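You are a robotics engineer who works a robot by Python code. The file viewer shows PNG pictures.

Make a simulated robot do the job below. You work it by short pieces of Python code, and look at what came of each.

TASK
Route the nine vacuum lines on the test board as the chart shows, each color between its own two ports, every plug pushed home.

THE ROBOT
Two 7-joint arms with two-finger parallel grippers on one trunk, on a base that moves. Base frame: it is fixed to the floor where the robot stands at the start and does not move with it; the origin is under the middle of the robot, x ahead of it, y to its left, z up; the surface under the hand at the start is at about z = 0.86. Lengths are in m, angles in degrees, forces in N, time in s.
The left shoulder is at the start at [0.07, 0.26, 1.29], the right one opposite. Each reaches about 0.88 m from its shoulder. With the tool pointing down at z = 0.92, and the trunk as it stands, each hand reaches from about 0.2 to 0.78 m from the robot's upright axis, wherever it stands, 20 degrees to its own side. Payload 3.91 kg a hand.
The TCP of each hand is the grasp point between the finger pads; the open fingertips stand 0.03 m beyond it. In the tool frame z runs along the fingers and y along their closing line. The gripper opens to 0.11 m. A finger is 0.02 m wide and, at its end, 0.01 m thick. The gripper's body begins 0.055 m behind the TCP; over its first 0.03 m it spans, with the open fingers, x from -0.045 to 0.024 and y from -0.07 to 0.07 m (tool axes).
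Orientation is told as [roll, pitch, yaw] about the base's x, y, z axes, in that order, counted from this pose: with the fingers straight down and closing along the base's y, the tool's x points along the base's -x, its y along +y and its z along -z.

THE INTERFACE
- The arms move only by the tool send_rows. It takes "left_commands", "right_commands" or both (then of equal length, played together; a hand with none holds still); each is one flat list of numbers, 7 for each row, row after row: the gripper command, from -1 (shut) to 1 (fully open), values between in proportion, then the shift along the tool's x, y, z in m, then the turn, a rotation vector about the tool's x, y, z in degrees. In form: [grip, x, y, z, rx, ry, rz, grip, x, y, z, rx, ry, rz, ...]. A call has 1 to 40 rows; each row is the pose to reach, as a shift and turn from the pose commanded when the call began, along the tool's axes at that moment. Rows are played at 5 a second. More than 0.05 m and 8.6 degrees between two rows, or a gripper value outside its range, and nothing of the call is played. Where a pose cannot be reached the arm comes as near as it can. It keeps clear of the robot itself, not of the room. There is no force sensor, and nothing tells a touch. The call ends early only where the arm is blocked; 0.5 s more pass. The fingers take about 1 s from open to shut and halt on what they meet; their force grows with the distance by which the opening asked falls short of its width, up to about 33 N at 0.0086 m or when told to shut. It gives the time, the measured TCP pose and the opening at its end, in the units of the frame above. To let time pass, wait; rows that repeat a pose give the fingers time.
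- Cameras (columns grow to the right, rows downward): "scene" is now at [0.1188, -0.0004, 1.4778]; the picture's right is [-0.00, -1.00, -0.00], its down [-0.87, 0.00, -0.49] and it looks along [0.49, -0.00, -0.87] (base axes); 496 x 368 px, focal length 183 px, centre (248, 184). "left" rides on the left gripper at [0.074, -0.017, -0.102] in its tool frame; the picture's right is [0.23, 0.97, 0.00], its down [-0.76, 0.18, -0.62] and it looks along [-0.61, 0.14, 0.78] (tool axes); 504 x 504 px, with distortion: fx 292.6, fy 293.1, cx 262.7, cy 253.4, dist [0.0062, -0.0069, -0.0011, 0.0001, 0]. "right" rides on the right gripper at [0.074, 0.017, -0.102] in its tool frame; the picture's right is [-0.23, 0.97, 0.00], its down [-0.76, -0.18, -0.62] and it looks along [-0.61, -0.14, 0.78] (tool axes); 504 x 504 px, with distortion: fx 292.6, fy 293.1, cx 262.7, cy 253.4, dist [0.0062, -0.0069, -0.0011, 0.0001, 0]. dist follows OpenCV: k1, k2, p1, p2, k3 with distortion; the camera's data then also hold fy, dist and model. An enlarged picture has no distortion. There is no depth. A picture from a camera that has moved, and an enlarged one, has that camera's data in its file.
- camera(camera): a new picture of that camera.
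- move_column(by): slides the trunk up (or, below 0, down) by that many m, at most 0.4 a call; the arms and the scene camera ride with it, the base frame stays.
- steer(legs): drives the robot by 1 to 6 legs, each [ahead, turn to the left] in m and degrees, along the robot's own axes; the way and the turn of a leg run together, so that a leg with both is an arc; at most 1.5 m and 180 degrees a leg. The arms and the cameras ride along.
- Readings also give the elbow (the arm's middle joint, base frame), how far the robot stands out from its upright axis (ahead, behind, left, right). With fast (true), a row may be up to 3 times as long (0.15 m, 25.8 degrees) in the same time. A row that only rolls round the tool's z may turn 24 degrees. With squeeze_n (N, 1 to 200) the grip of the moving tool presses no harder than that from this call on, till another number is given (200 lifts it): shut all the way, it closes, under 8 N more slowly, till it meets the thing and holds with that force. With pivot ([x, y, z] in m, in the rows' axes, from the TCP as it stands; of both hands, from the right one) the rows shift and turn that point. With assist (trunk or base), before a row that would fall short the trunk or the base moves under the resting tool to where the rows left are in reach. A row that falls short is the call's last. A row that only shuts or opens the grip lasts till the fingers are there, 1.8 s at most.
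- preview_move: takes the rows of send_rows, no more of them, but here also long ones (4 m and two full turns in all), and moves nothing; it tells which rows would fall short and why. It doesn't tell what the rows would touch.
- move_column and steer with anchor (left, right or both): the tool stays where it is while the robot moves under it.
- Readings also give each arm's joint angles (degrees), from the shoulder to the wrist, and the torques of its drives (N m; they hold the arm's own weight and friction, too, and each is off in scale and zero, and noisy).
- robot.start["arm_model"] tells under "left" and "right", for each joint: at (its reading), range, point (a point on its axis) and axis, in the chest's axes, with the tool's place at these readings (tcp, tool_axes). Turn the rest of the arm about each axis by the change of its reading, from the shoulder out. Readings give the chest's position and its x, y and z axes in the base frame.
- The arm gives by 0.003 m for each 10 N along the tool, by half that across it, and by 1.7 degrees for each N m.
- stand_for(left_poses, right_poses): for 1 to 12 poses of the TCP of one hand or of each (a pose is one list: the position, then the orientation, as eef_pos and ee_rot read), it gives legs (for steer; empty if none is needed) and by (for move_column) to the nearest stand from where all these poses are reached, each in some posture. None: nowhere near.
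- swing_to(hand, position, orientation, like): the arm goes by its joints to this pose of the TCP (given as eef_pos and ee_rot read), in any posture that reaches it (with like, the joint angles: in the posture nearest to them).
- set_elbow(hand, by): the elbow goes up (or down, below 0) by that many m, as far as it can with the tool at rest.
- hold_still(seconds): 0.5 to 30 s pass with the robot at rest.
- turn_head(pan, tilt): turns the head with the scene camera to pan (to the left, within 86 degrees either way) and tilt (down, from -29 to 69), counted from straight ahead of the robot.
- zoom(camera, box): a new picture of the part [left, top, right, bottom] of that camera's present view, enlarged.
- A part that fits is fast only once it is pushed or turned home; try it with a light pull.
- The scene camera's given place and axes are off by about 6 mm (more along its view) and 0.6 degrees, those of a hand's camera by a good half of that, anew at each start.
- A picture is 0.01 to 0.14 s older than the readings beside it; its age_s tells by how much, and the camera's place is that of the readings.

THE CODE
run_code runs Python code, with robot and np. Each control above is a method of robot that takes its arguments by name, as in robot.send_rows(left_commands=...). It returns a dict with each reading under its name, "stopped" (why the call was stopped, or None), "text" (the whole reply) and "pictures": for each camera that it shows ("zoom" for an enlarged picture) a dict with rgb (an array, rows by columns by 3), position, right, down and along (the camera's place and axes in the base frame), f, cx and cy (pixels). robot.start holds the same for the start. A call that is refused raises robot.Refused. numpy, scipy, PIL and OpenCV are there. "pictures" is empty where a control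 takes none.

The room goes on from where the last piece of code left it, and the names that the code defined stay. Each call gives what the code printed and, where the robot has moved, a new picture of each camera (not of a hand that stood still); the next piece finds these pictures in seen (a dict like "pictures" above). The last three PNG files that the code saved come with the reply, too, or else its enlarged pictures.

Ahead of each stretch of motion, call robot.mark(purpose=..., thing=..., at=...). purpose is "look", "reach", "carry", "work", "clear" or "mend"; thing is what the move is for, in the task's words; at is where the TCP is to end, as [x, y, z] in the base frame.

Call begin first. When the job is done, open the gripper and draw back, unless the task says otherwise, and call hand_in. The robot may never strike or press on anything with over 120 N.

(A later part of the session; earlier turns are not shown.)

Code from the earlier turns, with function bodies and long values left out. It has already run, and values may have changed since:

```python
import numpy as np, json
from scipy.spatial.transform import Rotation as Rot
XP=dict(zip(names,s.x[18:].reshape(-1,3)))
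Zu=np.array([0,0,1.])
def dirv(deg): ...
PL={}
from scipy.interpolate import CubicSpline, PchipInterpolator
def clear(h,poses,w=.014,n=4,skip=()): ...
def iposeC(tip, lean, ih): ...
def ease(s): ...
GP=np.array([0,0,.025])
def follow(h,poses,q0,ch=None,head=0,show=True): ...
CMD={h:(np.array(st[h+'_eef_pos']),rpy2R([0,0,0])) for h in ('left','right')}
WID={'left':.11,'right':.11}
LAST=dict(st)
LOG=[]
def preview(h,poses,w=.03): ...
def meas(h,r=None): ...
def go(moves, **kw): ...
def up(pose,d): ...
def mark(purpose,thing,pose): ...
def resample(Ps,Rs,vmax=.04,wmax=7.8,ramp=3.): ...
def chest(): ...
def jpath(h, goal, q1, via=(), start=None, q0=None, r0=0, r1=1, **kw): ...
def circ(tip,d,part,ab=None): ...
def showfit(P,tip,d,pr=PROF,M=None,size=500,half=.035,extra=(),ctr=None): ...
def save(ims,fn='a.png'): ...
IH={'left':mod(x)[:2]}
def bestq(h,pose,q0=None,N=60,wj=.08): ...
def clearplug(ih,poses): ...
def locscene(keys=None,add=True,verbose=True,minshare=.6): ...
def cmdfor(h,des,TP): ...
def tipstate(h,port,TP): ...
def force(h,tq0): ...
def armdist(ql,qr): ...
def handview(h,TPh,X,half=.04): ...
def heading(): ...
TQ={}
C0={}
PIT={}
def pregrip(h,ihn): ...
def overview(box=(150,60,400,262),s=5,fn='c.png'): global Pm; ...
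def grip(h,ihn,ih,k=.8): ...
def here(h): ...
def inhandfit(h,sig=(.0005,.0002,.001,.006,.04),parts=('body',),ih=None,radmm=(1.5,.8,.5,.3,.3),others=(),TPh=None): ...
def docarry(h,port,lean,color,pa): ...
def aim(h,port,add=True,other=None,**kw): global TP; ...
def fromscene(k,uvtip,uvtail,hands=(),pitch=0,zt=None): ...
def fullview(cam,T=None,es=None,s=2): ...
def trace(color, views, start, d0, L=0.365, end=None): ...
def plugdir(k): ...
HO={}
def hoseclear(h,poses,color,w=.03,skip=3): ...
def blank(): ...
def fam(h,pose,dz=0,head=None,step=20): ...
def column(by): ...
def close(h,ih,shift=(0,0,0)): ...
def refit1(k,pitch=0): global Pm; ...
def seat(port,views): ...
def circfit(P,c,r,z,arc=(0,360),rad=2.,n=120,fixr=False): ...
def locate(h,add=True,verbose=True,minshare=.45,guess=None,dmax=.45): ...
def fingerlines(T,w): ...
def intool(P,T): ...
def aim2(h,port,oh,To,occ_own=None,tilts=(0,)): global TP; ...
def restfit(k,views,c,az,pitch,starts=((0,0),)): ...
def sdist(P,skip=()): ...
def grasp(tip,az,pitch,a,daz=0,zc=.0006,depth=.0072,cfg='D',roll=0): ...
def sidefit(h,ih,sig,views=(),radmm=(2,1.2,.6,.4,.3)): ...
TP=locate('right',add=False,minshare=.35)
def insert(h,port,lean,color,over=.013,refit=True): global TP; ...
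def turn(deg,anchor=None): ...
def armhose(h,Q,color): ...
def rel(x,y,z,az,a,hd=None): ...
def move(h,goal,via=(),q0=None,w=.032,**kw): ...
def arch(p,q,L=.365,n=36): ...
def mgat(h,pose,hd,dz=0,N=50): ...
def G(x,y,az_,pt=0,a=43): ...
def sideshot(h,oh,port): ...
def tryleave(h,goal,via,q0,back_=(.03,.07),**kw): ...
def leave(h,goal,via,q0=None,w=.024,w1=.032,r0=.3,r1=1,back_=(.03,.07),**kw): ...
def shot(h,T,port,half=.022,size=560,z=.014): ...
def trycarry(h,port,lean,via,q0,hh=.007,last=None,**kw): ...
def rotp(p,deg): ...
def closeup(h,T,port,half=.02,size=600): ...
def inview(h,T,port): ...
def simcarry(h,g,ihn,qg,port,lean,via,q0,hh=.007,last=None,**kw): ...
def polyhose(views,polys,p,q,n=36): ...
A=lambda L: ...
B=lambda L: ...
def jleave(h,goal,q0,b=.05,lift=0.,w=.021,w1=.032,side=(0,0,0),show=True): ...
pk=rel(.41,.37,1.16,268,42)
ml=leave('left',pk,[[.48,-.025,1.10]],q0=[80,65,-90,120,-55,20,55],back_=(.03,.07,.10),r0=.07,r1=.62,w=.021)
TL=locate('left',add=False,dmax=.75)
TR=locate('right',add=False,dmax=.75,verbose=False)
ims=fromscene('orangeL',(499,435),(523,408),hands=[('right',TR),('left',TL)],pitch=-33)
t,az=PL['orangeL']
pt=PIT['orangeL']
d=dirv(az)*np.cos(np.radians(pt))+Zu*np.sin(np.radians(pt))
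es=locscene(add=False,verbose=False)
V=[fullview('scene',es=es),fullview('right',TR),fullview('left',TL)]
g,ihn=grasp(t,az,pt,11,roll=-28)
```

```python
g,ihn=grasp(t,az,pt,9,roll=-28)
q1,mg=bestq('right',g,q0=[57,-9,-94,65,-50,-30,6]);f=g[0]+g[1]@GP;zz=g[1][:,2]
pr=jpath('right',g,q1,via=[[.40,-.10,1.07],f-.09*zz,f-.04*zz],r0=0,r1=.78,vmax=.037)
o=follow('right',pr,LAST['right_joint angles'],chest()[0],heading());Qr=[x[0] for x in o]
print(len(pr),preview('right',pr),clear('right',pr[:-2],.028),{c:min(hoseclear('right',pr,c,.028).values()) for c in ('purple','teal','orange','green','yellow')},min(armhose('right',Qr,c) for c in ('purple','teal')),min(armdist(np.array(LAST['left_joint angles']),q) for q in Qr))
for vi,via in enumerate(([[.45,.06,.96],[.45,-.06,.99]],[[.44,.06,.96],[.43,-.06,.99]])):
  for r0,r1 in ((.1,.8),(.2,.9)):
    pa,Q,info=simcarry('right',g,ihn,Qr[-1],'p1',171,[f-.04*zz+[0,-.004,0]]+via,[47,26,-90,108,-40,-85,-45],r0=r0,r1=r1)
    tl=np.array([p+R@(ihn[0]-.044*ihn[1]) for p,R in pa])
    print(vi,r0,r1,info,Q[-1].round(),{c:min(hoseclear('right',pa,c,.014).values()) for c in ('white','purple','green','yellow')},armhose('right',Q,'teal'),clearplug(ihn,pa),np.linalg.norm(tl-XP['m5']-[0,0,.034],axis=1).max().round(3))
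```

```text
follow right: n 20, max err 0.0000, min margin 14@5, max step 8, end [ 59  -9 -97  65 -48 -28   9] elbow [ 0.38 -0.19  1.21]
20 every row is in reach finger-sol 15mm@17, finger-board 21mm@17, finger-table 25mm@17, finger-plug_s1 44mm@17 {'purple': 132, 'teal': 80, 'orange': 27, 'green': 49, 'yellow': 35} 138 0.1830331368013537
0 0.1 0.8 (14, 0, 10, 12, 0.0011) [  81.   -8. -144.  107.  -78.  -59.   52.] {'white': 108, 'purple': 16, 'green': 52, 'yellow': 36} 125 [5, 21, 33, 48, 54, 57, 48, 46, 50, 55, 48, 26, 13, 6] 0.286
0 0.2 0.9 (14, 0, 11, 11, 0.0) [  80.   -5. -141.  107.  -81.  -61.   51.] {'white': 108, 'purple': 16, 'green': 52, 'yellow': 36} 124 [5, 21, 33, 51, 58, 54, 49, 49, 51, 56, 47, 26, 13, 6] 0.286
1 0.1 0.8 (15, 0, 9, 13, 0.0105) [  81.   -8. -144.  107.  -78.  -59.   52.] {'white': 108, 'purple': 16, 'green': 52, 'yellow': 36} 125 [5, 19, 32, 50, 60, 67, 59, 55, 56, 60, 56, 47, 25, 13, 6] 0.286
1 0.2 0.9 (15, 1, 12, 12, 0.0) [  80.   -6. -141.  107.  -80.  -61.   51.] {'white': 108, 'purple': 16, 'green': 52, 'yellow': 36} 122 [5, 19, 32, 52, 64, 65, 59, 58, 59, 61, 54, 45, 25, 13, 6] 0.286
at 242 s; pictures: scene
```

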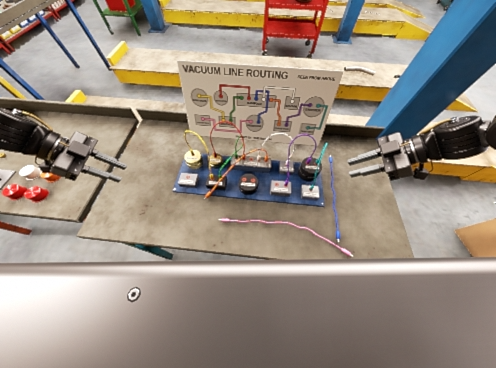

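```python
for lean in (171,180,186):
    print(lean);fam('right',iposeC(XP['p1'],lean,ihn),step=15)
for lean in (178,185):
 for vi,via in enumerate(([[.46,.06,.96],[.475,-.06,.985]],[[.45,.06,.96],[.45,-.07,.98]])):
  for r0,r1 in ((.1,.8),(.3,.93)):
    pa,Q,info=simcarry('right',g,ihn,Qr[-1],'p1',lean,[f-.04*zz+[0,-.004,0]]+via,[47,26,-90,108,-40,-85,-45],r0=r0,r1=r1)
    print(lean,vi,r0,r1,info,Q[-1].round(),{c:min(hoseclear('right',pa,c,.014).values()) for c in ('purple',)},clear('right',[up(pa[-1],-.019)],.021,n=2))
```

```text
171
   19 [  0  -4 -38 107  64 -53 153] elbow [ 0.09 -0.22  1.03]
   6 [ 10   8 -57 106  78 -61 164] elbow [ 0.15 -0.29  1.03]
   6 [ -6 -17 -22 109  51 -47 143] elbow [ 0.06 -0.14  1.04]
   16 [ 45  23 -83 107 -68 -88 -24] elbow [ 0.33 -0.38  1.15]
   27 [ 47  25 -87 109 -52 -88 -36] elbow [ 0.33 -0.39  1.16]
   28 [ 48  27 -92 110 -34 -87 -49] elbow [ 0.33 -0.4   1.17]
   28 [ 50  28 -98 110 -16 -87 -62] elbow [ 0.33 -0.41  1.17]
   13 [  54   20 -124  107   71  -88 -125] elbow [ 0.35 -0.37  1.17]
   28 [  51   28 -104  111   -1  -87  -73] elbow [ 0.34 -0.41  1.18]
   27 [  54   23 -120  108   53  -88 -111] elbow [ 0.35 -0.39  1.18]
   28 [  54   25 -115  110   37  -87  -99] elbow [ 0.35 -0.4   1.18]
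   28 [  53   27 -111  110   21  -87  -88] elbow [ 0.34 -0.41  1.18]
   4 [  79   -5 -140  106  -80  -62   49] elbow [ 0.43 -0.21  1.31]
180
   17 [ -6  -6 -26 111  42 -56 154] elbow [ 0.06 -0.21  1.03]
   2 [ -9 -21 -10 112  31 -52 141] elbow [ 0.04 -0.12  1.05]
   6 [  20   23  -74  110   61  -69 -166] elbow [ 0.2  -0.38  1.07]
   21 [  31   27  -90  110   60  -73 -151] elbow [ 0.25 -0.4   1.1 ]
   33 [  45   29 -106  111   48  -77 -124] elbow [ 0.31 -0.42  1.15]
   33 [  50   30 -111  111   36  -78 -109] elbow [ 0.33 -0.42  1.17]
   32 [  55   30 -113  112   19  -79  -90] elbow [ 0.34 -0.43  1.2 ]
   32 [  59   29 -114  112   -4  -79  -67] elbow [ 0.36 -0.42  1.22]
   32 [  64   26 -114  112  -28  -79  -42] elbow [ 0.38 -0.4   1.23]
   30 [  67   22 -117  111  -42  -78  -25] elbow [ 0.4  -0.38  1.25]
   23 [  72   16 -124  110  -55  -75   -4] elbow [ 0.42 -0.34  1.27]
   10 [  79    5 -137  110  -61  -70   19] elbow [ 0.44 -0.27  1.31]
186
   15 [ -8  -8 -17 113  24 -58 157] elbow [ 0.05 -0.2   1.03]
   2 [   6   19  -50  112   36  -63 -170] elbow [ 0.13 -0.36  1.04]
   17 [  16   27  -65  112   37  -66 -155] elbow [ 0.18 -0.41  1.07]
   32 [  28   32  -81  112   36  -69 -139] elbow [ 0.23 -0.43  1.11]
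   32 [  38   34  -95  112   32  -71 -123] elbow [ 0.27 -0.44  1.14]
   31 [  48   34 -106  113   26  -72 -108] elbow [ 0.31 -0.45  1.17]
   31 [  57   32 -115  113   17  -73  -92] elbow [ 0.34 -0.44  1.21]
   23 [  65   29 -124  113    5  -74  -71] elbow [ 0.38 -0.42  1.24]
   17 [  71   25 -130  113   -6  -74  -54] elbow [ 0.4  -0.4   1.27]
   13 [  76   21 -134  113  -15  -73  -39] elbow [ 0.42 -0.37  1.29]
   7 [  80   15 -140  113  -23  -72  -24] elbow [ 0.43 -0.34  1.31]
   1 [  83    8 -146  112  -30  -71   -9] elbow [ 0.44 -0.3   1.33]
178 0 0.1 0.8 (14, 0, 10, 12, 0.0) [  77.    6. -133.  110.  -72.  -70.   27.] {'purple': 16} finger-purge 3mm@0, finger-plug_p2 7mm@0
178 0 0.3 0.93 (15, 2, 12, 12, 0.0) [  74.   10. -126.  109.  -74.  -73.   20.] {'purple': 16} finger-purge 3mm@0, finger-plug_p2 7mm@0
178 1 0.1 0.8 (15, 0, 10, 17, 0.0) [  80.    2. -138.  110.  -71.  -68.   31.] {'purple': 16} finger-purge 3mm@0, finger-plug_p2 7mm@0
178 1 0.3 0.93 (15, 3, 12, 12, 0.0) [  75.    8. -128.  109.  -73.  -72.   22.] {'purple': 16} finger-purge 3mm@0, finger-plug_p2 7mm@0
185 0 0.1 0.8 (16, 15, 0, 34, 0.0) [  73.   23. -128.  114.  -21.  -74.  -39.] {'purple': 15} finger-purge 3mm@0, finger-plug_p2 5mm@0
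185 0 0.3 0.93 (17, 15, 0, 20, 0.0) [  54.   33. -111.  114.   20.  -74.  -97.] {'purple': 15} finger-purge 3mm@0, finger-plug_p2 5mm@0
185 1 0.1 0.8 (16, 15, 0, 20, 0.0) [  56.   33. -113.  114.   17.  -75.  -92.] {'purple': 15} finger-purge 3mm@0, finger-plug_p2 5mm@0
185 1 0.3 0.93 (16, 15, 0, 26, 0.0) [  58.   32. -115.  114.   13.  -75.  -86.] {'purple': 15} finger-purge 3mm@0, finger-plug_p2 5mm@0
at 242 s; pictures: none, as the robot has not moved
```

```python
def spath(goal,via=(),start=None,h=None,r0=0,r1=1,**kw):
    start=CMD[h] if start is None else start
    S=np.linspace(0,1,801);e=np.clip((S-r0)/(r1-r0),0,1);e=.5*e+.5*ease(e)
    rv=Rot.from_matrix(start[1].T@goal[1]).as_rotvec();Rs=start[1]@Rot.from_rotvec(e[:,None]*rv).as_matrix()
    W=np.array([start[0]+start[1]@GP]+[np.array(v,float) for v in via]+[goal[0]+goal[1]@GP])
    L=np.r_[0,np.cumsum(np.linalg.norm(np.diff(W,axis=0),axis=1)**.7+1e-6)];L/=L[-1]
    return resample(PchipInterpolator(L,W)(S)-Rs@GP,Rs,**kw)
def info_(h,pa,q0=None):
    q0=LAST[h+'_joint angles'] if q0 is None else q0
    o=follow(h,pa,q0,chest()[0],heading(),show=False);Q=[x[0] for x in o]
    return Q,(len(pa),round(min(x[2] for x in o)),int(np.argmin([x[2] for x in o])),round(max(np.abs(np.diff(Q,axis=0)).max(1))),round(float(max(x[1] for x in o)),4),Q[-1].round().astype(int).tolist())
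for lean in (176,180,184):
  ip=iposeC(XP['p1']+[0,0,.007],lean,ihn);f1=ip[0]+ip[1]@GP
  for r0,r1 in ((.1,.8),(.15,.9),(.3,.92)):
    pa=spath(ip,[f-.04*zz+[0,-.004,0],[.45,.06,.96],[.455,-.07,.98],f1+[0,0,.03]+.004*dirv(lean)],start=g,r0=r0,r1=r1,vmax=.035)
    Q,info=info_('right',pa,Qr[-1]);print(lean,r0,r1,info,min(hoseclear('right',pa,'purple',.014).values()),info_('right',pa+[up(ip,-.01),up(ip,-.02),up(ip,-.033)],Qr[-1])[1])
```

```text
176 0.1 0.8 (15, 0, 10, 13, 0.0, [80, -1, -139, 109, -75, -66, 39]) 16 (18, 0, 10, 13, 0.0, [74, 6, -134, 104, -63, -71, 19])
176 0.15 0.9 (15, 3, 11, 8, 0.0, [78, 2, -136, 109, -77, -68, 36]) 16 (18, 3, 11, 10, 0.0, [72, 8, -130, 104, -62, -73, 14])
176 0.3 0.92 (16, 2, 13, 8, 0.0, [78, 2, -134, 109, -77, -68, 35]) 16 (19, 2, 13, 10, 0.0, [72, 9, -129, 104, -62, -73, 12])
180 0.1 0.8 (15, 0, 10, 20, 0.0, [77, 9, -132, 111, -65, -72, 16]) 16 (18, 0, 10, 20, 0.0, [73, 14, -132, 107, -40, -74, -10])
180 0.15 0.9 (15, 5, 10, 14, 0.0, [75, 11, -128, 111, -64, -73, 11]) 16 (18, 5, 10, 14, 0.0, [72, 15, -131, 107, -37, -74, -15])
180 0.3 0.92 (16, 7, 13, 15, 0.0, [74, 13, -126, 111, -64, -74, 8]) 16 (19, 7, 13, 15, 0.0, [72, 16, -131, 107, -36, -75, -17])
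184 0.1 0.8 (15, 1, 10, 35, 0.0, [77, 17, -132, 113, -37, -74, -17]) 16 (18, 1, 10, 35, 0.0, [73, 18, -136, 108, -12, -73, -39])
184 0.15 0.9 (15, 8, 10, 24, 0.0, [75, 19, -130, 113, -34, -74, -22]) 16 (18, 8, 10, 24, 0.0, [72, 19, -136, 109, -10, -73, -42])
184 0.3 0.92 (16, 12, 11, 19, 0.0, [75, 20, -129, 113, -33, -74, -25]) 16 (19, 12, 11, 19, 0.0, [72, 20, -135, 109, -9, -73, -44])
at 242 s; pictures: none, as the robot has not moved
```

```python
mark('reach','orange line free plug',g);go({'right':(pr,list(np.interp(np.arange(len(pr)),[0,10],[WID['right'],.028])))})
ih,im=pregrip('right',ihn);print(ihn,ih)
T_=locate('right',add=False);t_,d_=T_[0]+T_[1]@ih[0],T_[1]@ih[1]
save([im,showfit(handview('left',TL,t-.024*d),t,d)])
```

```text
right t 246.7 pos [0.4706 0.1361 0.9008] err mm [ 2.7  1.8 -1. ] deg [-0.04 -0.17 -0.42] open 0.028 q [ 60  -9 -99  65 -48 -27  10] chest z 1.4011 stopped None
inhand change axial,y,e2 [0.3  2.5  1.43] tilt [ 0.34 -0.12] sd [0.24 0.04 0.07] [0.09 0.14]
(array([-1.62867451e-02, -1.84625681e-17,  4.53651161e-02]), array([-7.19696378e-01,  2.45529558e-17,  6.94288933e-01])) (array([-0.01744934,  0.00265775,  0.04458476]), array([-0.71817913,  0.00597512,  0.69583262]))
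locate right true-cmd mm [2.43 1.56 0.02] deg [-0.05 -0.   -0.25] heat(0.93,0.3) s1(0.50,0.8)
at 247 s; pictures: scene, right, a.png
```

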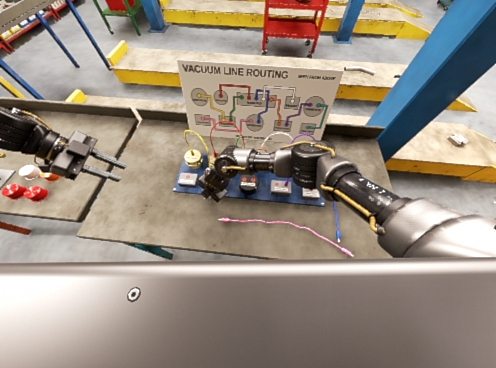

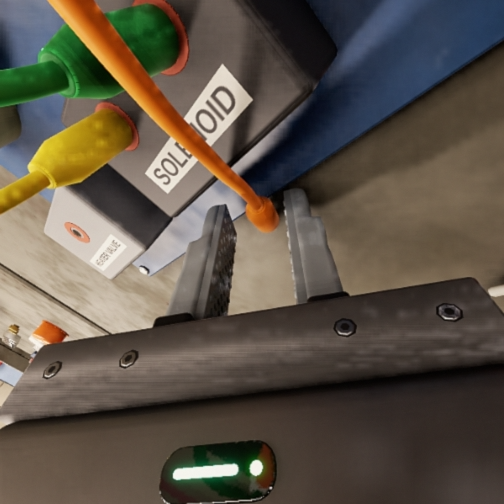

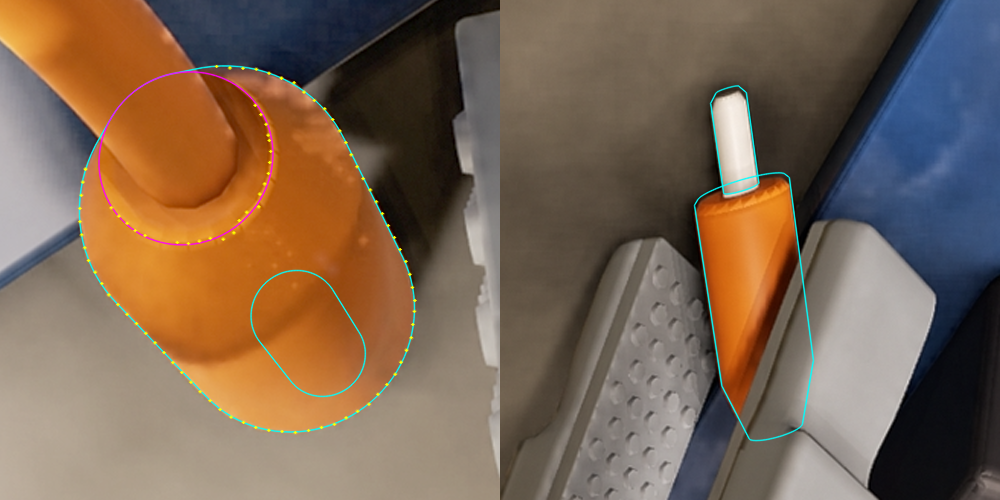

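```python
im=grip('right',ihn,ih);save([im]);print(IH['right'])
s0=here('right');zz=CMD['right'][1][:,2];lean=182
ip=iposeC(XP['p1']+[0,0,.007],lean,IH['right']);f1=ip[0]+ip[1]@GP
pa=spath(ip,[s0-.04*zz+[0,-.004,0],[.45,.06,.96],[.455,-.07,.98],f1+[0,0,.03]+.004*dirv(lean)],h='right',r0=.3,r1=.92,vmax=.035)
Q,info=info_('right',pa);tx=preview('right',pa+[up(ip,-.015),up(ip,-.035)],0);print(info,tx,clear('right',pa[2:]),clearplug(IH['right'],pa),hoseclear('right',pa,'purple',.014))
```

```text
shift mm [-2.1 -1.  -0.1]
right t 247.3 pos [0.469  0.1348 0.9021] err mm [3.2 1.5 0.4] deg [-0.12 -0.1  -0.41] open 0.0114 q [ 60  -9 -99  66 -48 -27  11] chest z 1.4011 stopped None
inhand change axial,y,e2 [ 0.03  0.01 -0.26] tilt [0.47 0.35] sd [0.23 0.05 0.07] [0.13 0.14]
(array([-0.0167291 ,  0.00022902,  0.04512962]), array([-0.72240439,  0.0081672 ,  0.69142259]))
(16, 10, 11, 17, 0.0, [74, 17, -127, 112, -49, -75, -8]) every row is in reach finger-plug_p2 13mm@12, finger-purge 22mm@13, finger-sol 28mm@0, finger-board 43mm@0 [4, 19, 31, 46, 57, 58, 47, 42, 40, 42, 48, 44, 35, 24, 12, 6] {'finger': 16, 'body': 61, 'cam': 97, 'wrist': 120}
at 247 s; pictures: scene, right, a.png
```

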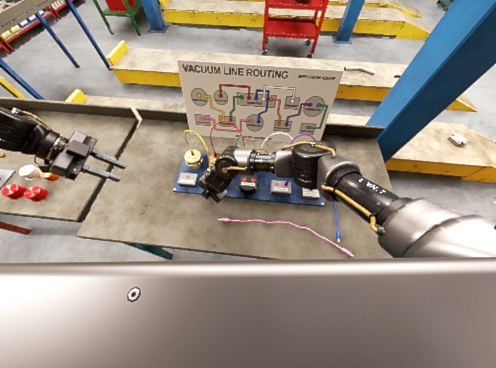

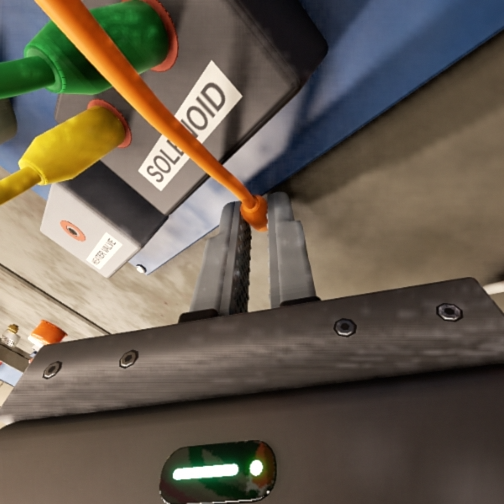

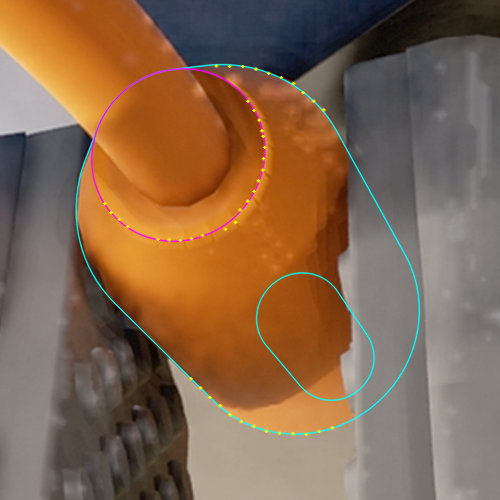

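```python
pa=spath(ip,[s0-.04*zz+[0,-.004,0],[.45,.06,.965],[.455,-.07,.985],f1+[0,0,.03]+.004*dirv(lean)],h='right',r0=.2,r1=.92,vmax=.035)
Q,info=info_('right',pa);tx=preview('right',pa+[up(ip,-.015),up(ip,-.035)],0);print(info,tx);assert tx.startswith('every') and info[4]<.002
docarry('right','p1',lean,'orange',pa)
aim('right','p1',other='scene')
```

```text
(15, 8, 10, 18, 0.0, [75, 16, -128, 112, -50, -75, -6]) every row is in reach
right t 250.8 pos [ 0.4767 -0.1523  0.9567] err mm [2.  1.2 0.2] deg [ 0.02 -0.25 -0.25] open 0.0114 q [  80    8 -136  112  -57  -72   12] chest z 1.3996 stopped None
locate right true-cmd mm [0.59 0.74 0.2 ] deg [ 0.04 -0.31 -0.11] m1(0.69,0.3) m3(0.88,0.2) m4(0.69,0.1) m5(0.69,0.2) sen(0.47,0.0) r1(1.00,0.2) r2(1.00,0.2) p2(0.64,0.4)
inhand change axial,y,e2 [0.03 0.01 0.  ] tilt [-0.08  0.32] sd [0.14 0.04 0.05] [0.14 0.14]
tip-port mm [0.67 0.75 7.28] axis tilt deg [-0.01  0.11]
at 251 s; pictures: scene, right, a.png
```

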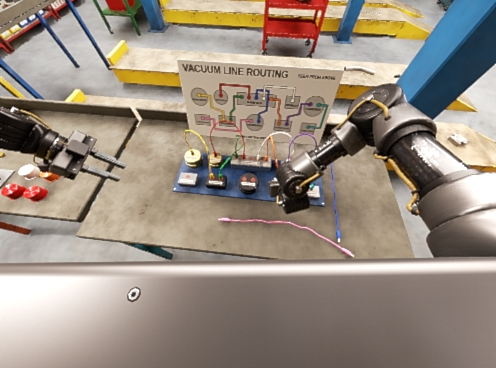

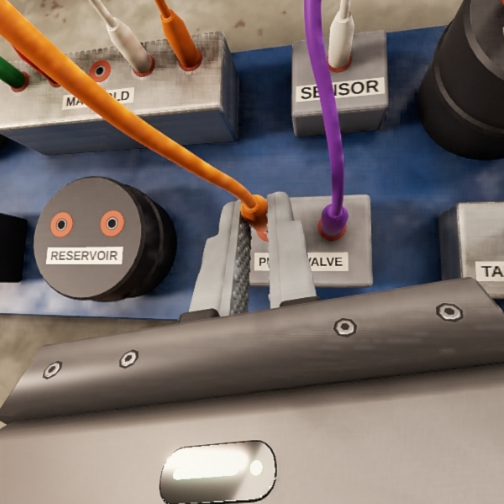

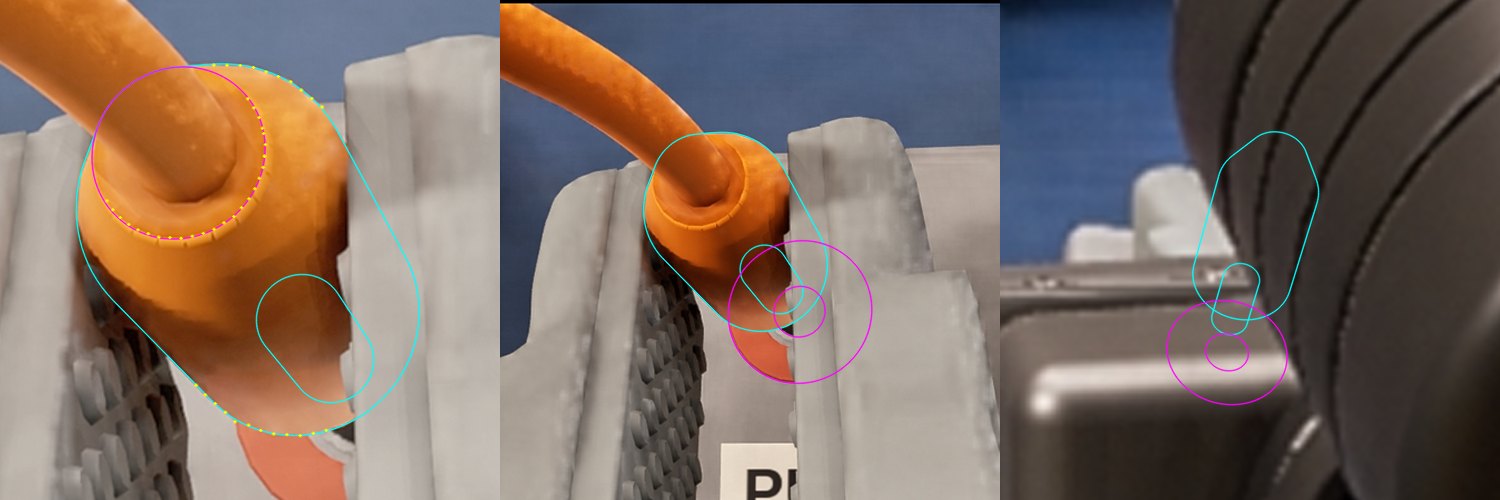

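```python
TL=locate('left',add=False,dmax=.75,verbose=False)
t_,d_=TP[0]+TP[1]@IH['right'][0],TP[1]@IH['right'][1]
i0=showfit(handview('left',TL,XP['p1']+[0,0,.02]),t_,d_,extra=[circ(XP['p1'],Zu,[(0,.00845)])])
ok=insert('right','p1',lean,'orange',over=.015);print(ok)
save([i0,closeup('left',TL,'p1',size=500),closeup('right',TP,'p2',size=500)]);seat('p2',[handview('right',TP,XP['p2']+[0,0,.015],.025)]);
```

```text
right t 252.6 pos [ 0.4745 -0.1538  0.9357] err mm [ 0.5  0.4 13.7] deg [ 0.16 -2.23 -0.63] open 0.0114 q [  77   10 -139  108  -39  -75   -5] chest z 1.4012 stopped None
tip-port mm [  0.69   0.33 -13.05] axis tilt deg [2.08 0.17]
force [-2.9 -2.8 30. ]
right t 253.6 pos [ 0.476  -0.1548  0.9376] err mm [ 2.  -0.6 -2.6] deg [ 0.12  0.27 -0.34] open 0.0114 q [  77   12 -135  110  -43  -73   -5] chest z 1.4007 stopped None
locate right true-cmd mm [ 1.26  1.02 -2.46] deg [ 0.03 -0.18 -0.02] m2(0.40,0.1) m3(1.00,0.1) m4(0.69,0.2) m5(0.68,0.2) r1(1.00,0.3) r2(1.00,0.3) p2(0.64,0.3)
inhand change axial,y,e2 [ 0.04 -0.03  0.  ] tilt [0.06 0.11] sd [0.14 0.04 0.05] [0.13 0.11]
tip-port mm [  0.32   0.28 -11.85] axis tilt deg [-0.5   0.06]
force [ 1.4 -0.9 -5.4]
True
p2 depth mm 10.7 +- 0.3 tilt [-0.  -0.1]
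at 254 s; pictures: scene, right, a.png
```

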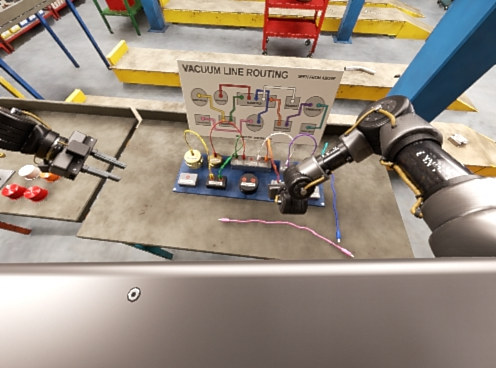

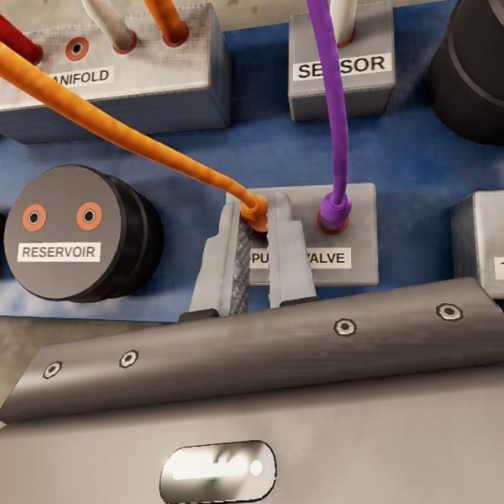

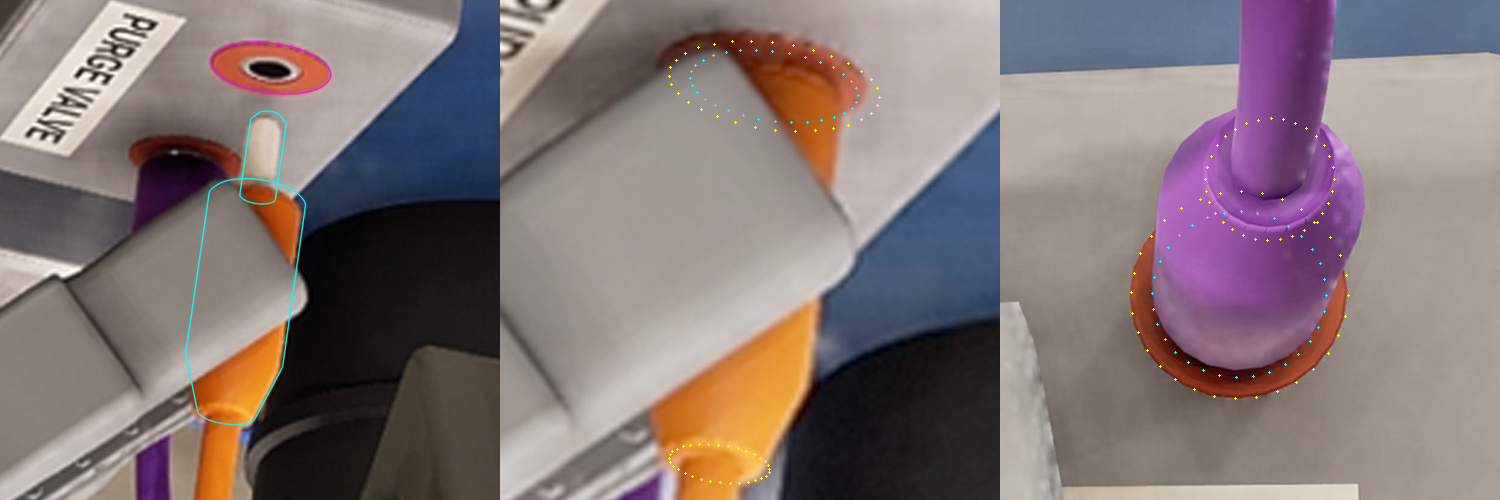

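```python
TL=locate('left',add=False,dmax=.75,guess=meas('left'))
save([closeup('left',TL,p,size=500) for p in ('p1','m5','m4')])
print([ (k,np.round(v,4)) for k,v in XP.items() if k in ('p1','p2','tank','r1','r2','heat')])
```

```text
locate left true-cmd mm [1.4  1.65 1.36] deg [-0.05  0.02 -0.11] egr(0.68,0.7) reg(0.69,0.4) m1(0.67,0.4) m2(0.64,0.2) m4(0.69,0.2) m5(0.68,0.1) sen(0.71,0.3) heat(1.00,0.3) s1(0.68,0.4) s2(0.68,0.3) r1(1.00,0.1) r2(1.00,0.2)
[('heat', array([0.5524, 0.2299, 0.9022])), ('r1', array([ 0.5203, -0.015 ,  0.9162])), ('r2', array([ 0.5144, -0.0525,  0.9162])), ('p1', array([ 0.4957, -0.1528,  0.9062])), ('p2', array([ 0.4898, -0.1903,  0.9063])), ('tank', array([ 0.4683, -0.295 ,  0.9006]))]
at 254 s; pictures: a.png
```

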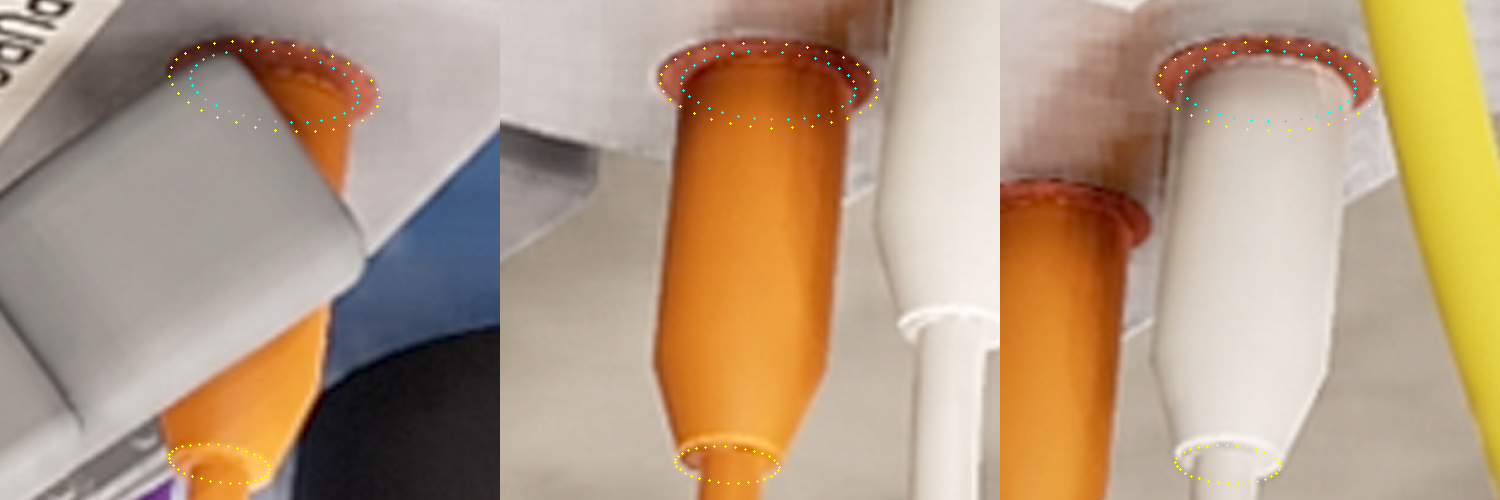

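```python
h='right';c0=C0[h];n0=up(c0,-.0125);zz=n0[1][:,2]
mark('work','press orange plug home in purge valve',n0)
go({h:([up(c0,-.015),up(c0,-.020),up(c0,-.020),up(c0,-.0135)],0.)})
T2=locate(h,add=False,guess=meas(h),minshare=.4);ih,im=inhandfit(h);IH[h]=ih;tipstate(h,'p1',T2)
TL=locate('left',add=False,dmax=.75,guess=meas('left'),verbose=False)
save([closeup('left',TL,p,size=500) for p in ('p1','m5')])
```

```text
right t 255.0 pos [ 0.4762 -0.1547  0.9369] err mm [ 2.2 -0.5  1.2] deg [-0.   -0.43  0.02] open 0.0114 q [  77   11 -137  109  -40  -73   -6] chest z 1.4012 stopped None
locate right true-cmd mm [0.91 1.02 0.6 ] deg [0.02 0.01 0.04] m2(0.40,0.0) m3(1.00,0.1) m4(0.69,0.2) m5(0.68,0.1) r1(1.00,0.3) r2(1.00,0.3) p2(0.64,0.3)
inhand change axial,y,e2 [ 0.04 -0.02 -0.02] tilt [-0.03 -0.  ] sd [0.14 0.04 0.05] [0.13 0.11]
tip-port mm [  0.38   0.36 -13.15] axis tilt deg [ 0.02 -0.05]
at 255 s; pictures: scene, a.png
```

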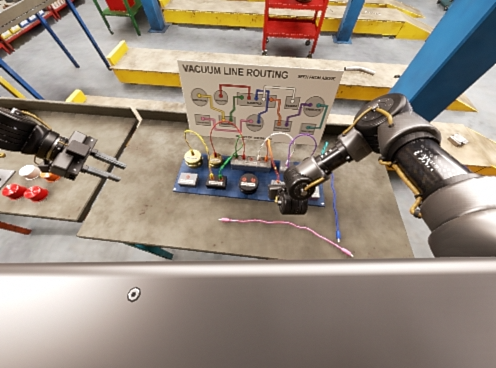

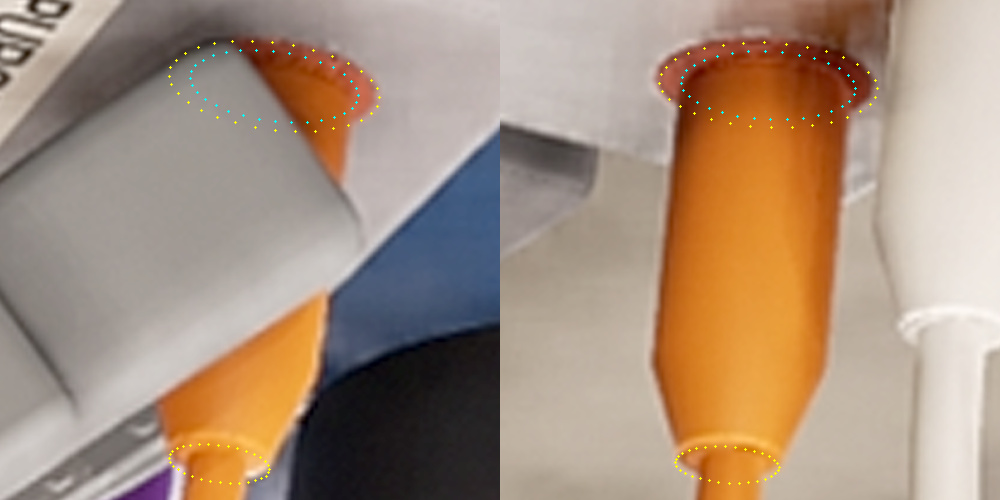

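```python
prev=None
for i,(r,c) in enumerate(LOG):
    for h in ('left','right'):
        k=[x for x in r if x.startswith(h) and 'eef_pos' in x]
        if not k: continue
        e=(np.array(r[k[0]])-c[h][0])*1000
        if e[2]>5 or (prev and prev[0]==i-1 and prev[1]==h):
            print(i,h,round(r.get('time',0),1),np.round(r[k[0]],4),'err',e.round(1),np.round(r[h+'_joint torques'],1))
            if e[2]>5: prev=(i,h)
```

```text
5 left 0 [0.6266 0.0031 0.9511] err [-0.7 -0.7  6.7] [25.3  0.1  5.2 -1.6 -0.  -1.1 -0. ]
6 left 0 [0.6267 0.0033 0.9463] err [-0.6 -0.5  7.9] [22.1 -0.3  4.  -0.7 -0.9 -0.8  0. ]
7 left 0 [0.6267 0.0034 0.9462] err [-0.6 -0.4 10.8] [19.2  1.3  1.6 -1.5 -1.9 -1.2 -0. ]
8 left 0 [0.627  0.0028 0.9466] err [-0.3 -1.  -3.3] [37.6  1.6 10.7 -0.7  2.  -0.1  0.1]
14 right 0 [0.6323 0.1048 0.9413] err [-0.5 -0.6 10.4] [ 8.1 -0.6  2.4  1.6 -1.   2.2  0.1]
15 right 0 [0.6327 0.1057 0.941 ] err [-0.1  0.3 -4.1] [19.3 -0.7  8.9 -0.8  2.  -1.8  0. ]
19 left 0 [0.511  0.0923 0.9356] err [-0.6  0.9 10.6] [10.1 -0.4 -0.2  2.  -0.2  4.2  0.1]
20 left 0 [0.5127 0.091  0.937 ] err [ 1.1 -0.4 -2.2] [29.8  0.6  9.8  3.1  0.3 -1.6  0.1]
25 right 0 [0.6146 0.0157 0.9451] err [-0.6 -0.7 12.4] [ 6.4 -0.7  3.   2.   2.4  2.3  0.1]
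26 right 0 [0.6159 0.0149 0.9458] err [ 0.7 -1.5 -1.1] [16.9  1.5  5.7  1.2 -1.6 -1.8 -0. ]
30 left 0 [0.5186 0.1286 0.9376] err [ 0.6  1.1 10.1] [11.2 -0.4 -0.1  0.7 -2.8  1.8  0.2]
31 left 0 [0.5196 0.1262 0.9385] err [ 1.6 -1.3 -3.2] [29.6 -4.7 10.   1.2  2.  -0.6  0. ]
37 right 0 [0.6451 0.2182 0.9563] err [-0.4  0.8 13.1] [ 8.4 -0.1  2.5  1.1  0.5  1.7  0.1]
38 right 0 [0.6462 0.2175 0.9567] err [ 0.7  0.1 -0.7] [19.1 -1.   4.1 -1.6 -0.6 -1.1 -0. ]
39 right 0 [0.6442 0.2169 0.9547] err [-1.3 -0.5 16.8] [ 3.7 -0.8  2.1  1.7  1.4  2.7  0.1]
40 right 0 [0.647  0.2163 0.9561] err [ 1.5 -1.1 -3.3] [21.1  0.1  4.  -2.2 -0.8 -1.8 -0. ]
45 right 0 [ 0.4506 -0.3108  0.9301] err [-0.2 -0.6 10.5] [-2.1  8.7 -4.   0.7 -5.8 -1.7 -0.1]
46 right 0 [ 0.4522 -0.3099  0.9311] err [ 1.4  0.3 -2.7] [ 2.  17.5  1.2  3.   3.8  0.8  0. ]
51 right 0 [ 0.5709 -0.355   0.971 ] err [-0.1 -1.9 13.1] [-1.2 10.7 -1.7 -0.9 -2.6 -3.1 -0. ]
52 right 0 [ 0.5724 -0.3522  0.971 ] err [ 1.4  0.9 -3.1] [ 5.  22.2  6.1 -0.   2.   1.4 -0. ]
57 right 0 [ 0.5979 -0.0854  0.9463] err [ 1.2 -0.8 12.4] [3.  1.2 0.2 1.2 0.6 4.1 0.1]
58 right 0 [ 0.5987 -0.0844  0.9473] err [ 2.   0.2 -2.8] [15.2  3.3  7.4  1.8 -0.3 -2.1  0. ]
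63 left 0 [ 0.5803 -0.2053  0.9288] err [-1.5 -0.1  9.8] [10.4  0.   2.   2.9 -0.6  3.9  0. ]
64 left 0 [ 0.5807 -0.2053  0.9313] err [-1.1 -0.1 -3.9] [34.4  0.8  7.5 -0.4 -0.2 -2.3 -0. ]
69 right 0 [ 0.4679 -0.1854  0.9359] err [-0.7 -0.2 11.8] [ 4.2 -0.4 -0.3  1.8 -1.3  3.6  0. ]
70 right 0 [ 0.4688 -0.1856  0.9384] err [ 0.2 -0.4 -1.9] [16.6 -2.   7.4  0.7  0.4 -2.3 -0.1]
75 left 0 [ 0.5656 -0.2766  0.9711] err [-0.3  1.7 12.2] [ 6.9  1.1 -0.8  1.2 -2.5  1.8  0. ]
76 left 0 [ 0.566  -0.2758  0.9723] err [ 0.1  2.5 -2.8] [29.6  1.7 11.2  4.   2.8 -0.3  0.1]
81 left 0 [ 0.5931 -0.1142  0.9481] err [-0.4  1.  12.3] [ 5.9 -1.3  0.4  1.8 -1.9  4.2  0.1]
82 left 0 [ 0.5943 -0.114   0.9483] err [ 0.8  1.2 -5.7] [33.3 -4.   8.9 -0.8  1.3 -2.2  0. ]
87 right 0 [ 0.4745 -0.1538  0.9357] err [ 0.5  0.4 13.7] [ 3.1  0.1 -0.6  1.8  0.2  5.2  0.1]
88 right 0 [ 0.476  -0.1548  0.9376] err [ 2.  -0.6 -2.6] [15.3  0.2  6.   2.8  0.2 -1.8  0. ]
at 255 s; pictures: none, as the robot has not moved
```

```python
mark('work','light pull on orange plug in purge valve',n0)
go({h:([up(c0,-.010),up(c0,-.0072),up(c0,-.0072)],0.)})
T2=locate(h,add=False,guess=meas(h),minshare=.4);ih,im=inhandfit(h);IH[h]=ih;tipstate(h,'p1',T2);print('force',force(h,TQ[h]).round(1))
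TL=locate('left',add=False,dmax=.75,guess=meas('left'),verbose=False)
save([closeup('left',TL,p,size=500) for p in ('p1','m5')])
```

```text
right t 255.7 pos [ 0.4755 -0.1533  0.9408] err mm [ 1.5  0.9 -1.2] deg [ 0.06 -0.03 -0.01] open 0.0114 q [  77   12 -136  110  -42  -73   -6] chest z 1.4013 stopped None
locate right true-cmd mm [ 1.21  1.02 -1.73] deg [0.05 0.06 0.02] m3(1.00,0.1) m4(0.68,0.1) m5(0.69,0.3) r1(1.00,0.4) r2(1.00,0.2) p2(0.62,0.6)
inhand change axial,y,e2 [ 0.05  0.02 -0.01] tilt [0.11 0.02] sd [0.14 0.04 0.05] [0.14 0.11]
tip-port mm [ 0.34  0.34 -9.38] axis tilt deg [-0.46 -0.08]
force [ 0.1 -2.1 -4.3]
at 256 s; pictures: scene, right, a.png
```

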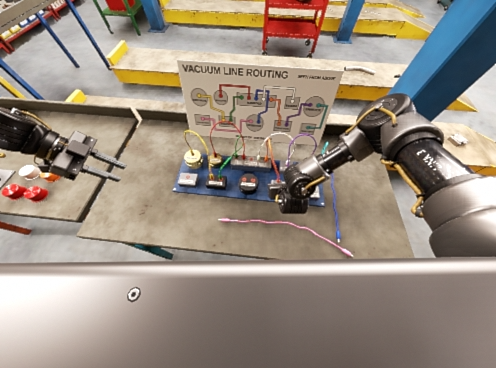

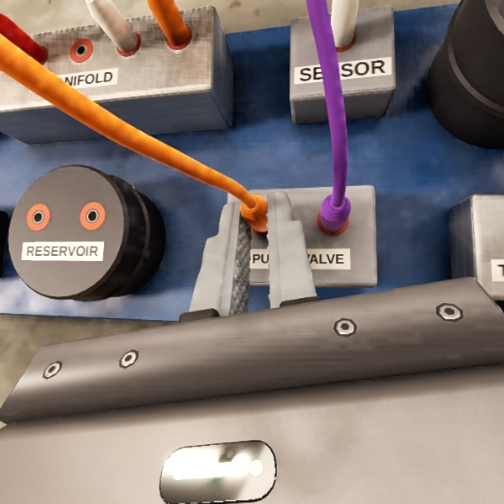

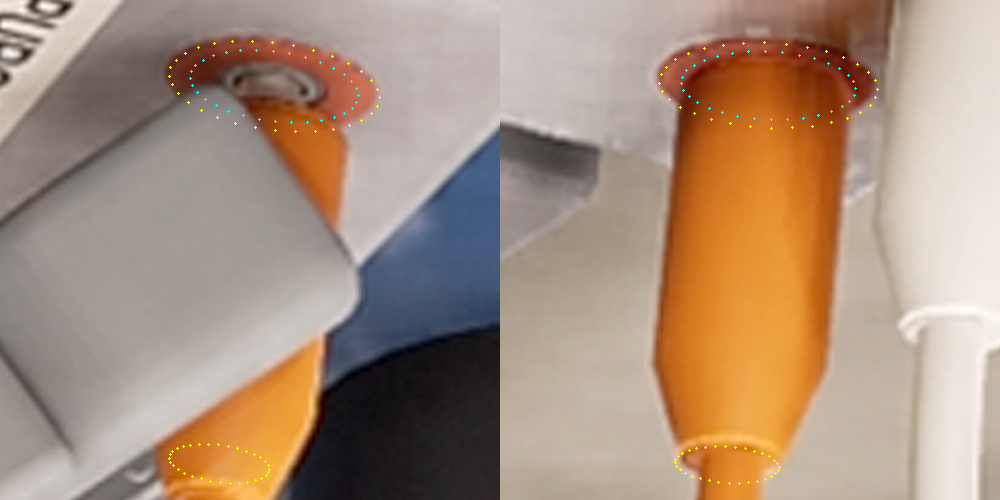

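```python
mark('mend','orange plug not fast in purge valve: lift clear and press again',up(c0,.004))
go({h:([up(c0,-.003),up(c0,.002),up(c0,.004)],0.)})
print('force',force(h,TQ[h]).round(1))
aim('right','p1',other='left')
```

```text
right t 257.0 pos [ 0.4757 -0.1536  0.953 ] err mm [ 1.7  0.6 -0.2] deg [ 0.06 -0.13  0.09] open 0.0114 q [  76   16 -128  112  -50  -74   -5] chest z 1.3982 stopped None
force [-1.4 -2.2  3. ]
locate right true-cmd mm [-0.21  0.83  0.25] deg [ 0.07 -0.23  0.06] m1(0.68,0.5) m3(1.00,0.0) m4(0.69,0.1) m5(0.69,0.2) sen(0.51,0.1) r1(1.00,0.2) r2(1.00,0.1) p2(0.64,0.2)
inhand change axial,y,e2 [ 0.04 -0.   -0.02] tilt [-0.02 -0.01] sd [0.14 0.04 0.05] [0.13 0.11]
tip-port mm [-0.87  0.15  3.85] axis tilt deg [-0.19 -0.09]
at 257 s; pictures: scene, right, a.png
```

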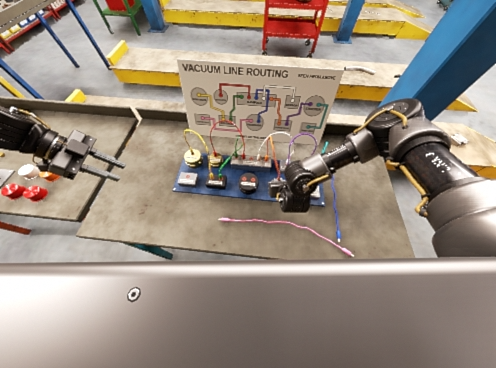

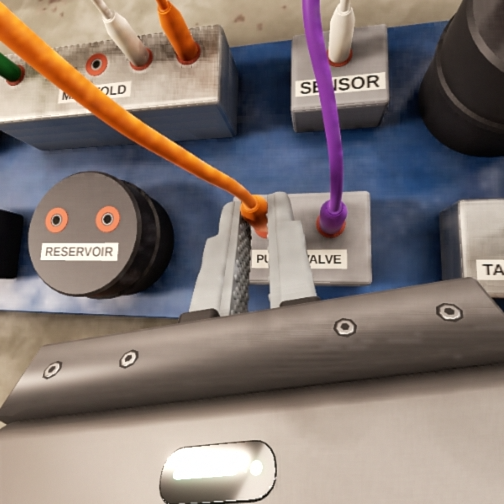

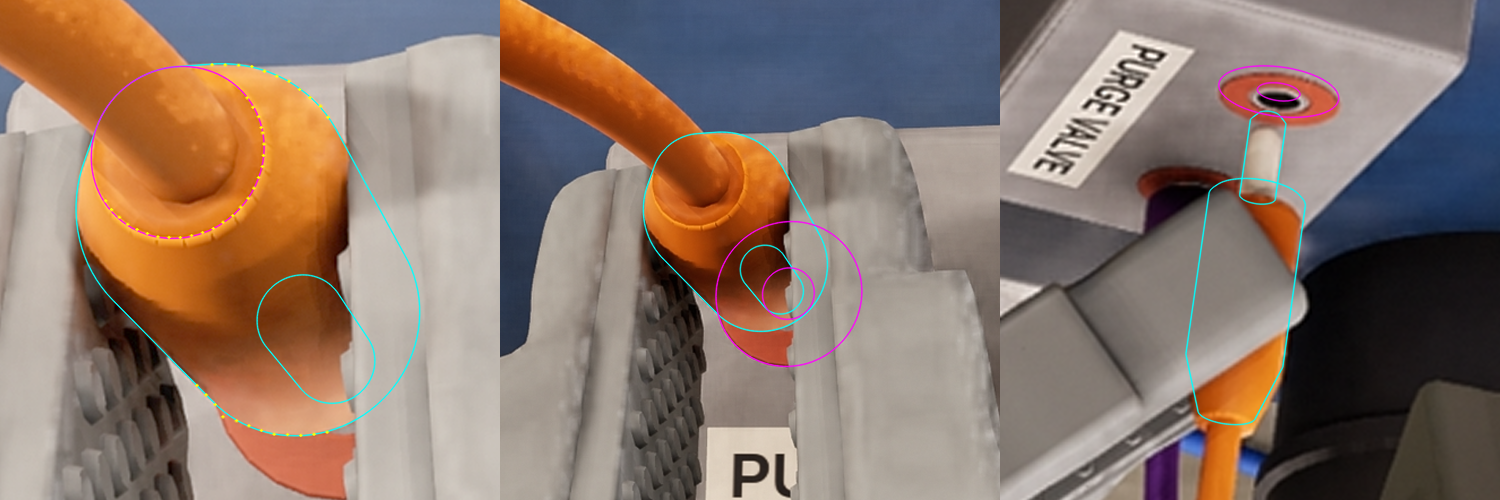

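```python
c0=cmdfor(h,iposeC(XP['p1']+[.00035,.00033,.002],lean,IH[h]),TP);c0=up(c0,-.002);C0[h]=c0
def state(h,port,refit=True):
    global TP
    TP=locate(h,add=False,guess=meas(h),minshare=.4)
    if refit: IH[h]=inhandfit(h)[0]
    t=tipstate(h,port,TP);print('force',force(h,TQ[h]).round(1));return t
mark('mend','press orange plug home again in purge valve',up(c0,-.0122))
go({h:([up(c0,d) for d in (.002,-.002,-.007)],0.)})
state(h,'p1');
```

```text
right t 258.0 pos [ 0.476  -0.1535  0.9444] err mm [0.9 0.5 2.1] deg [-0.02 -0.44 -0.22] open 0.0114 q [  76   14 -132  111  -46  -74   -5] chest z 1.3983 stopped None
locate right true-cmd mm [-0.28  1.01  1.9 ] deg [-0.04 -0.1   0.04] m3(1.00,0.1) m4(0.69,0.1) m5(0.69,0.1) r1(1.00,0.2) r2(1.00,0.3) p2(0.64,0.5)
inhand change axial,y,e2 [ 0.04 -0.   -0.  ] tilt [ 0.02 -0.01] sd [0.14 0.04 0.05] [0.15 0.11]
tip-port mm [ 0.53  0.31 -5.28] axis tilt deg [ 0.31 -0.16]
force [-0.3  1.9  0.6]
at 258 s; pictures: scene, right, 2370_zoom.png, 2371_zoom.png, 2372_zoom.png
```

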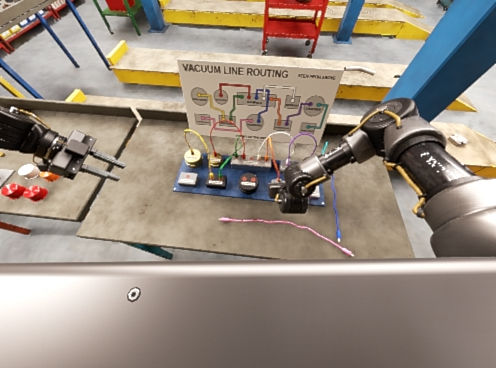

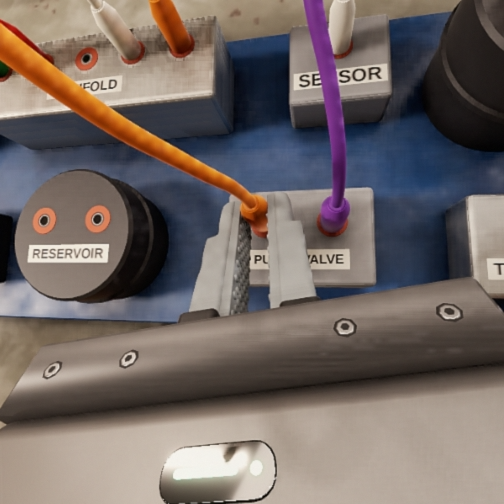

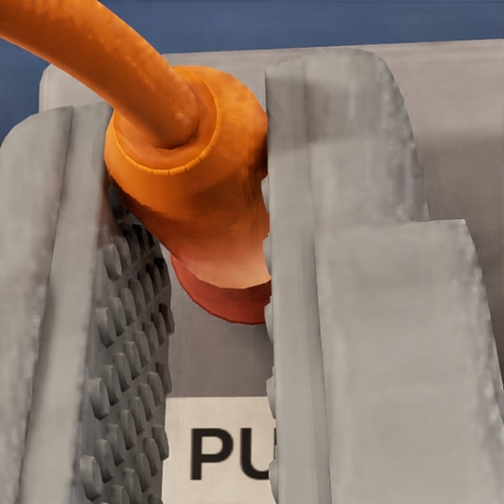

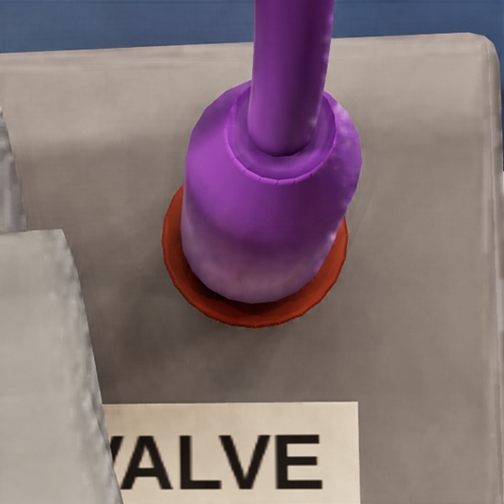

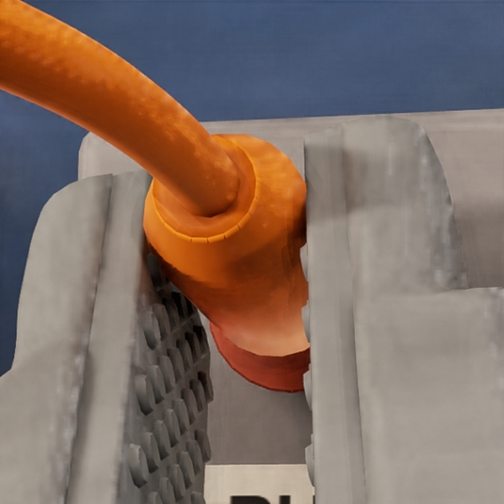

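```python
go({h:([up(c0,d) for d in (-.011,-.016,-.022,-.028,-.031,-.031)],0.)})
state(h,'p1');
mark('work','light pull on orange plug in purge valve',up(c0,-.0122))
go({h:([up(c0,d) for d in (-.022,-.014,-.0085)],0.)})
state(h,'p1');
TL=locate('left',add=False,dmax=.75,guess=meas('left'),verbose=False)
save([closeup('left',TL,p,size=500) for p in ('p1','m5')])
```

```text
right t 259.2 pos [ 0.4751 -0.1517  0.9347] err mm [ 0.   2.3 16.4] deg [-0.12 -3.14 -0.57] open 0.0118 q [  76   11 -137  108  -39  -76   -6] chest z 1.3987 stopped None
locate right true-cmd mm [-1.08  1.08 16.41] deg [-0.    0.04  0.06] m3(1.00,0.1) m4(0.69,0.0) m5(0.68,0.2) r1(1.00,0.4) r2(1.00,0.2) p2(0.65,0.7)
inhand change axial,y,e2 [-0.02 -0.11  0.02] tilt [-0.32  2.16] sd [0.14 0.04 0.05] [0.13 0.1 ]
tip-port mm [  0.6    0.45 -13.78] axis tilt deg [0.72 0.05]
force [-3.6 -0.6 34.3]
right t 260.4 pos [ 0.4776 -0.1544  0.9407] err mm [ 2.5 -0.4 -0.1] deg [-0.17 -0.04 -0.27] open 0.0118 q [  76   13 -134  110  -42  -74   -7] chest z 1.4011 stopped None
locate right true-cmd mm [ 0.98  0.78 -1.36] deg [ 0.05 -0.1   0.07] m3(1.00,0.3) m4(0.69,0.2) m5(0.69,0.4) r1(1.00,0.2) r2(1.00,0.3) p2(0.62,0.3)
inhand change axial,y,e2 [-0.   -0.02  0.  ] tilt [-0.07  0.14] sd [0.14 0.04 0.05] [0.13 0.1 ]
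tip-port mm [  0.38   0.33 -10.13] axis tilt deg [-2.38  0.13]
force [ 0.8  0.6 -7.4]
at 260 s; pictures: scene, right, a.png
```

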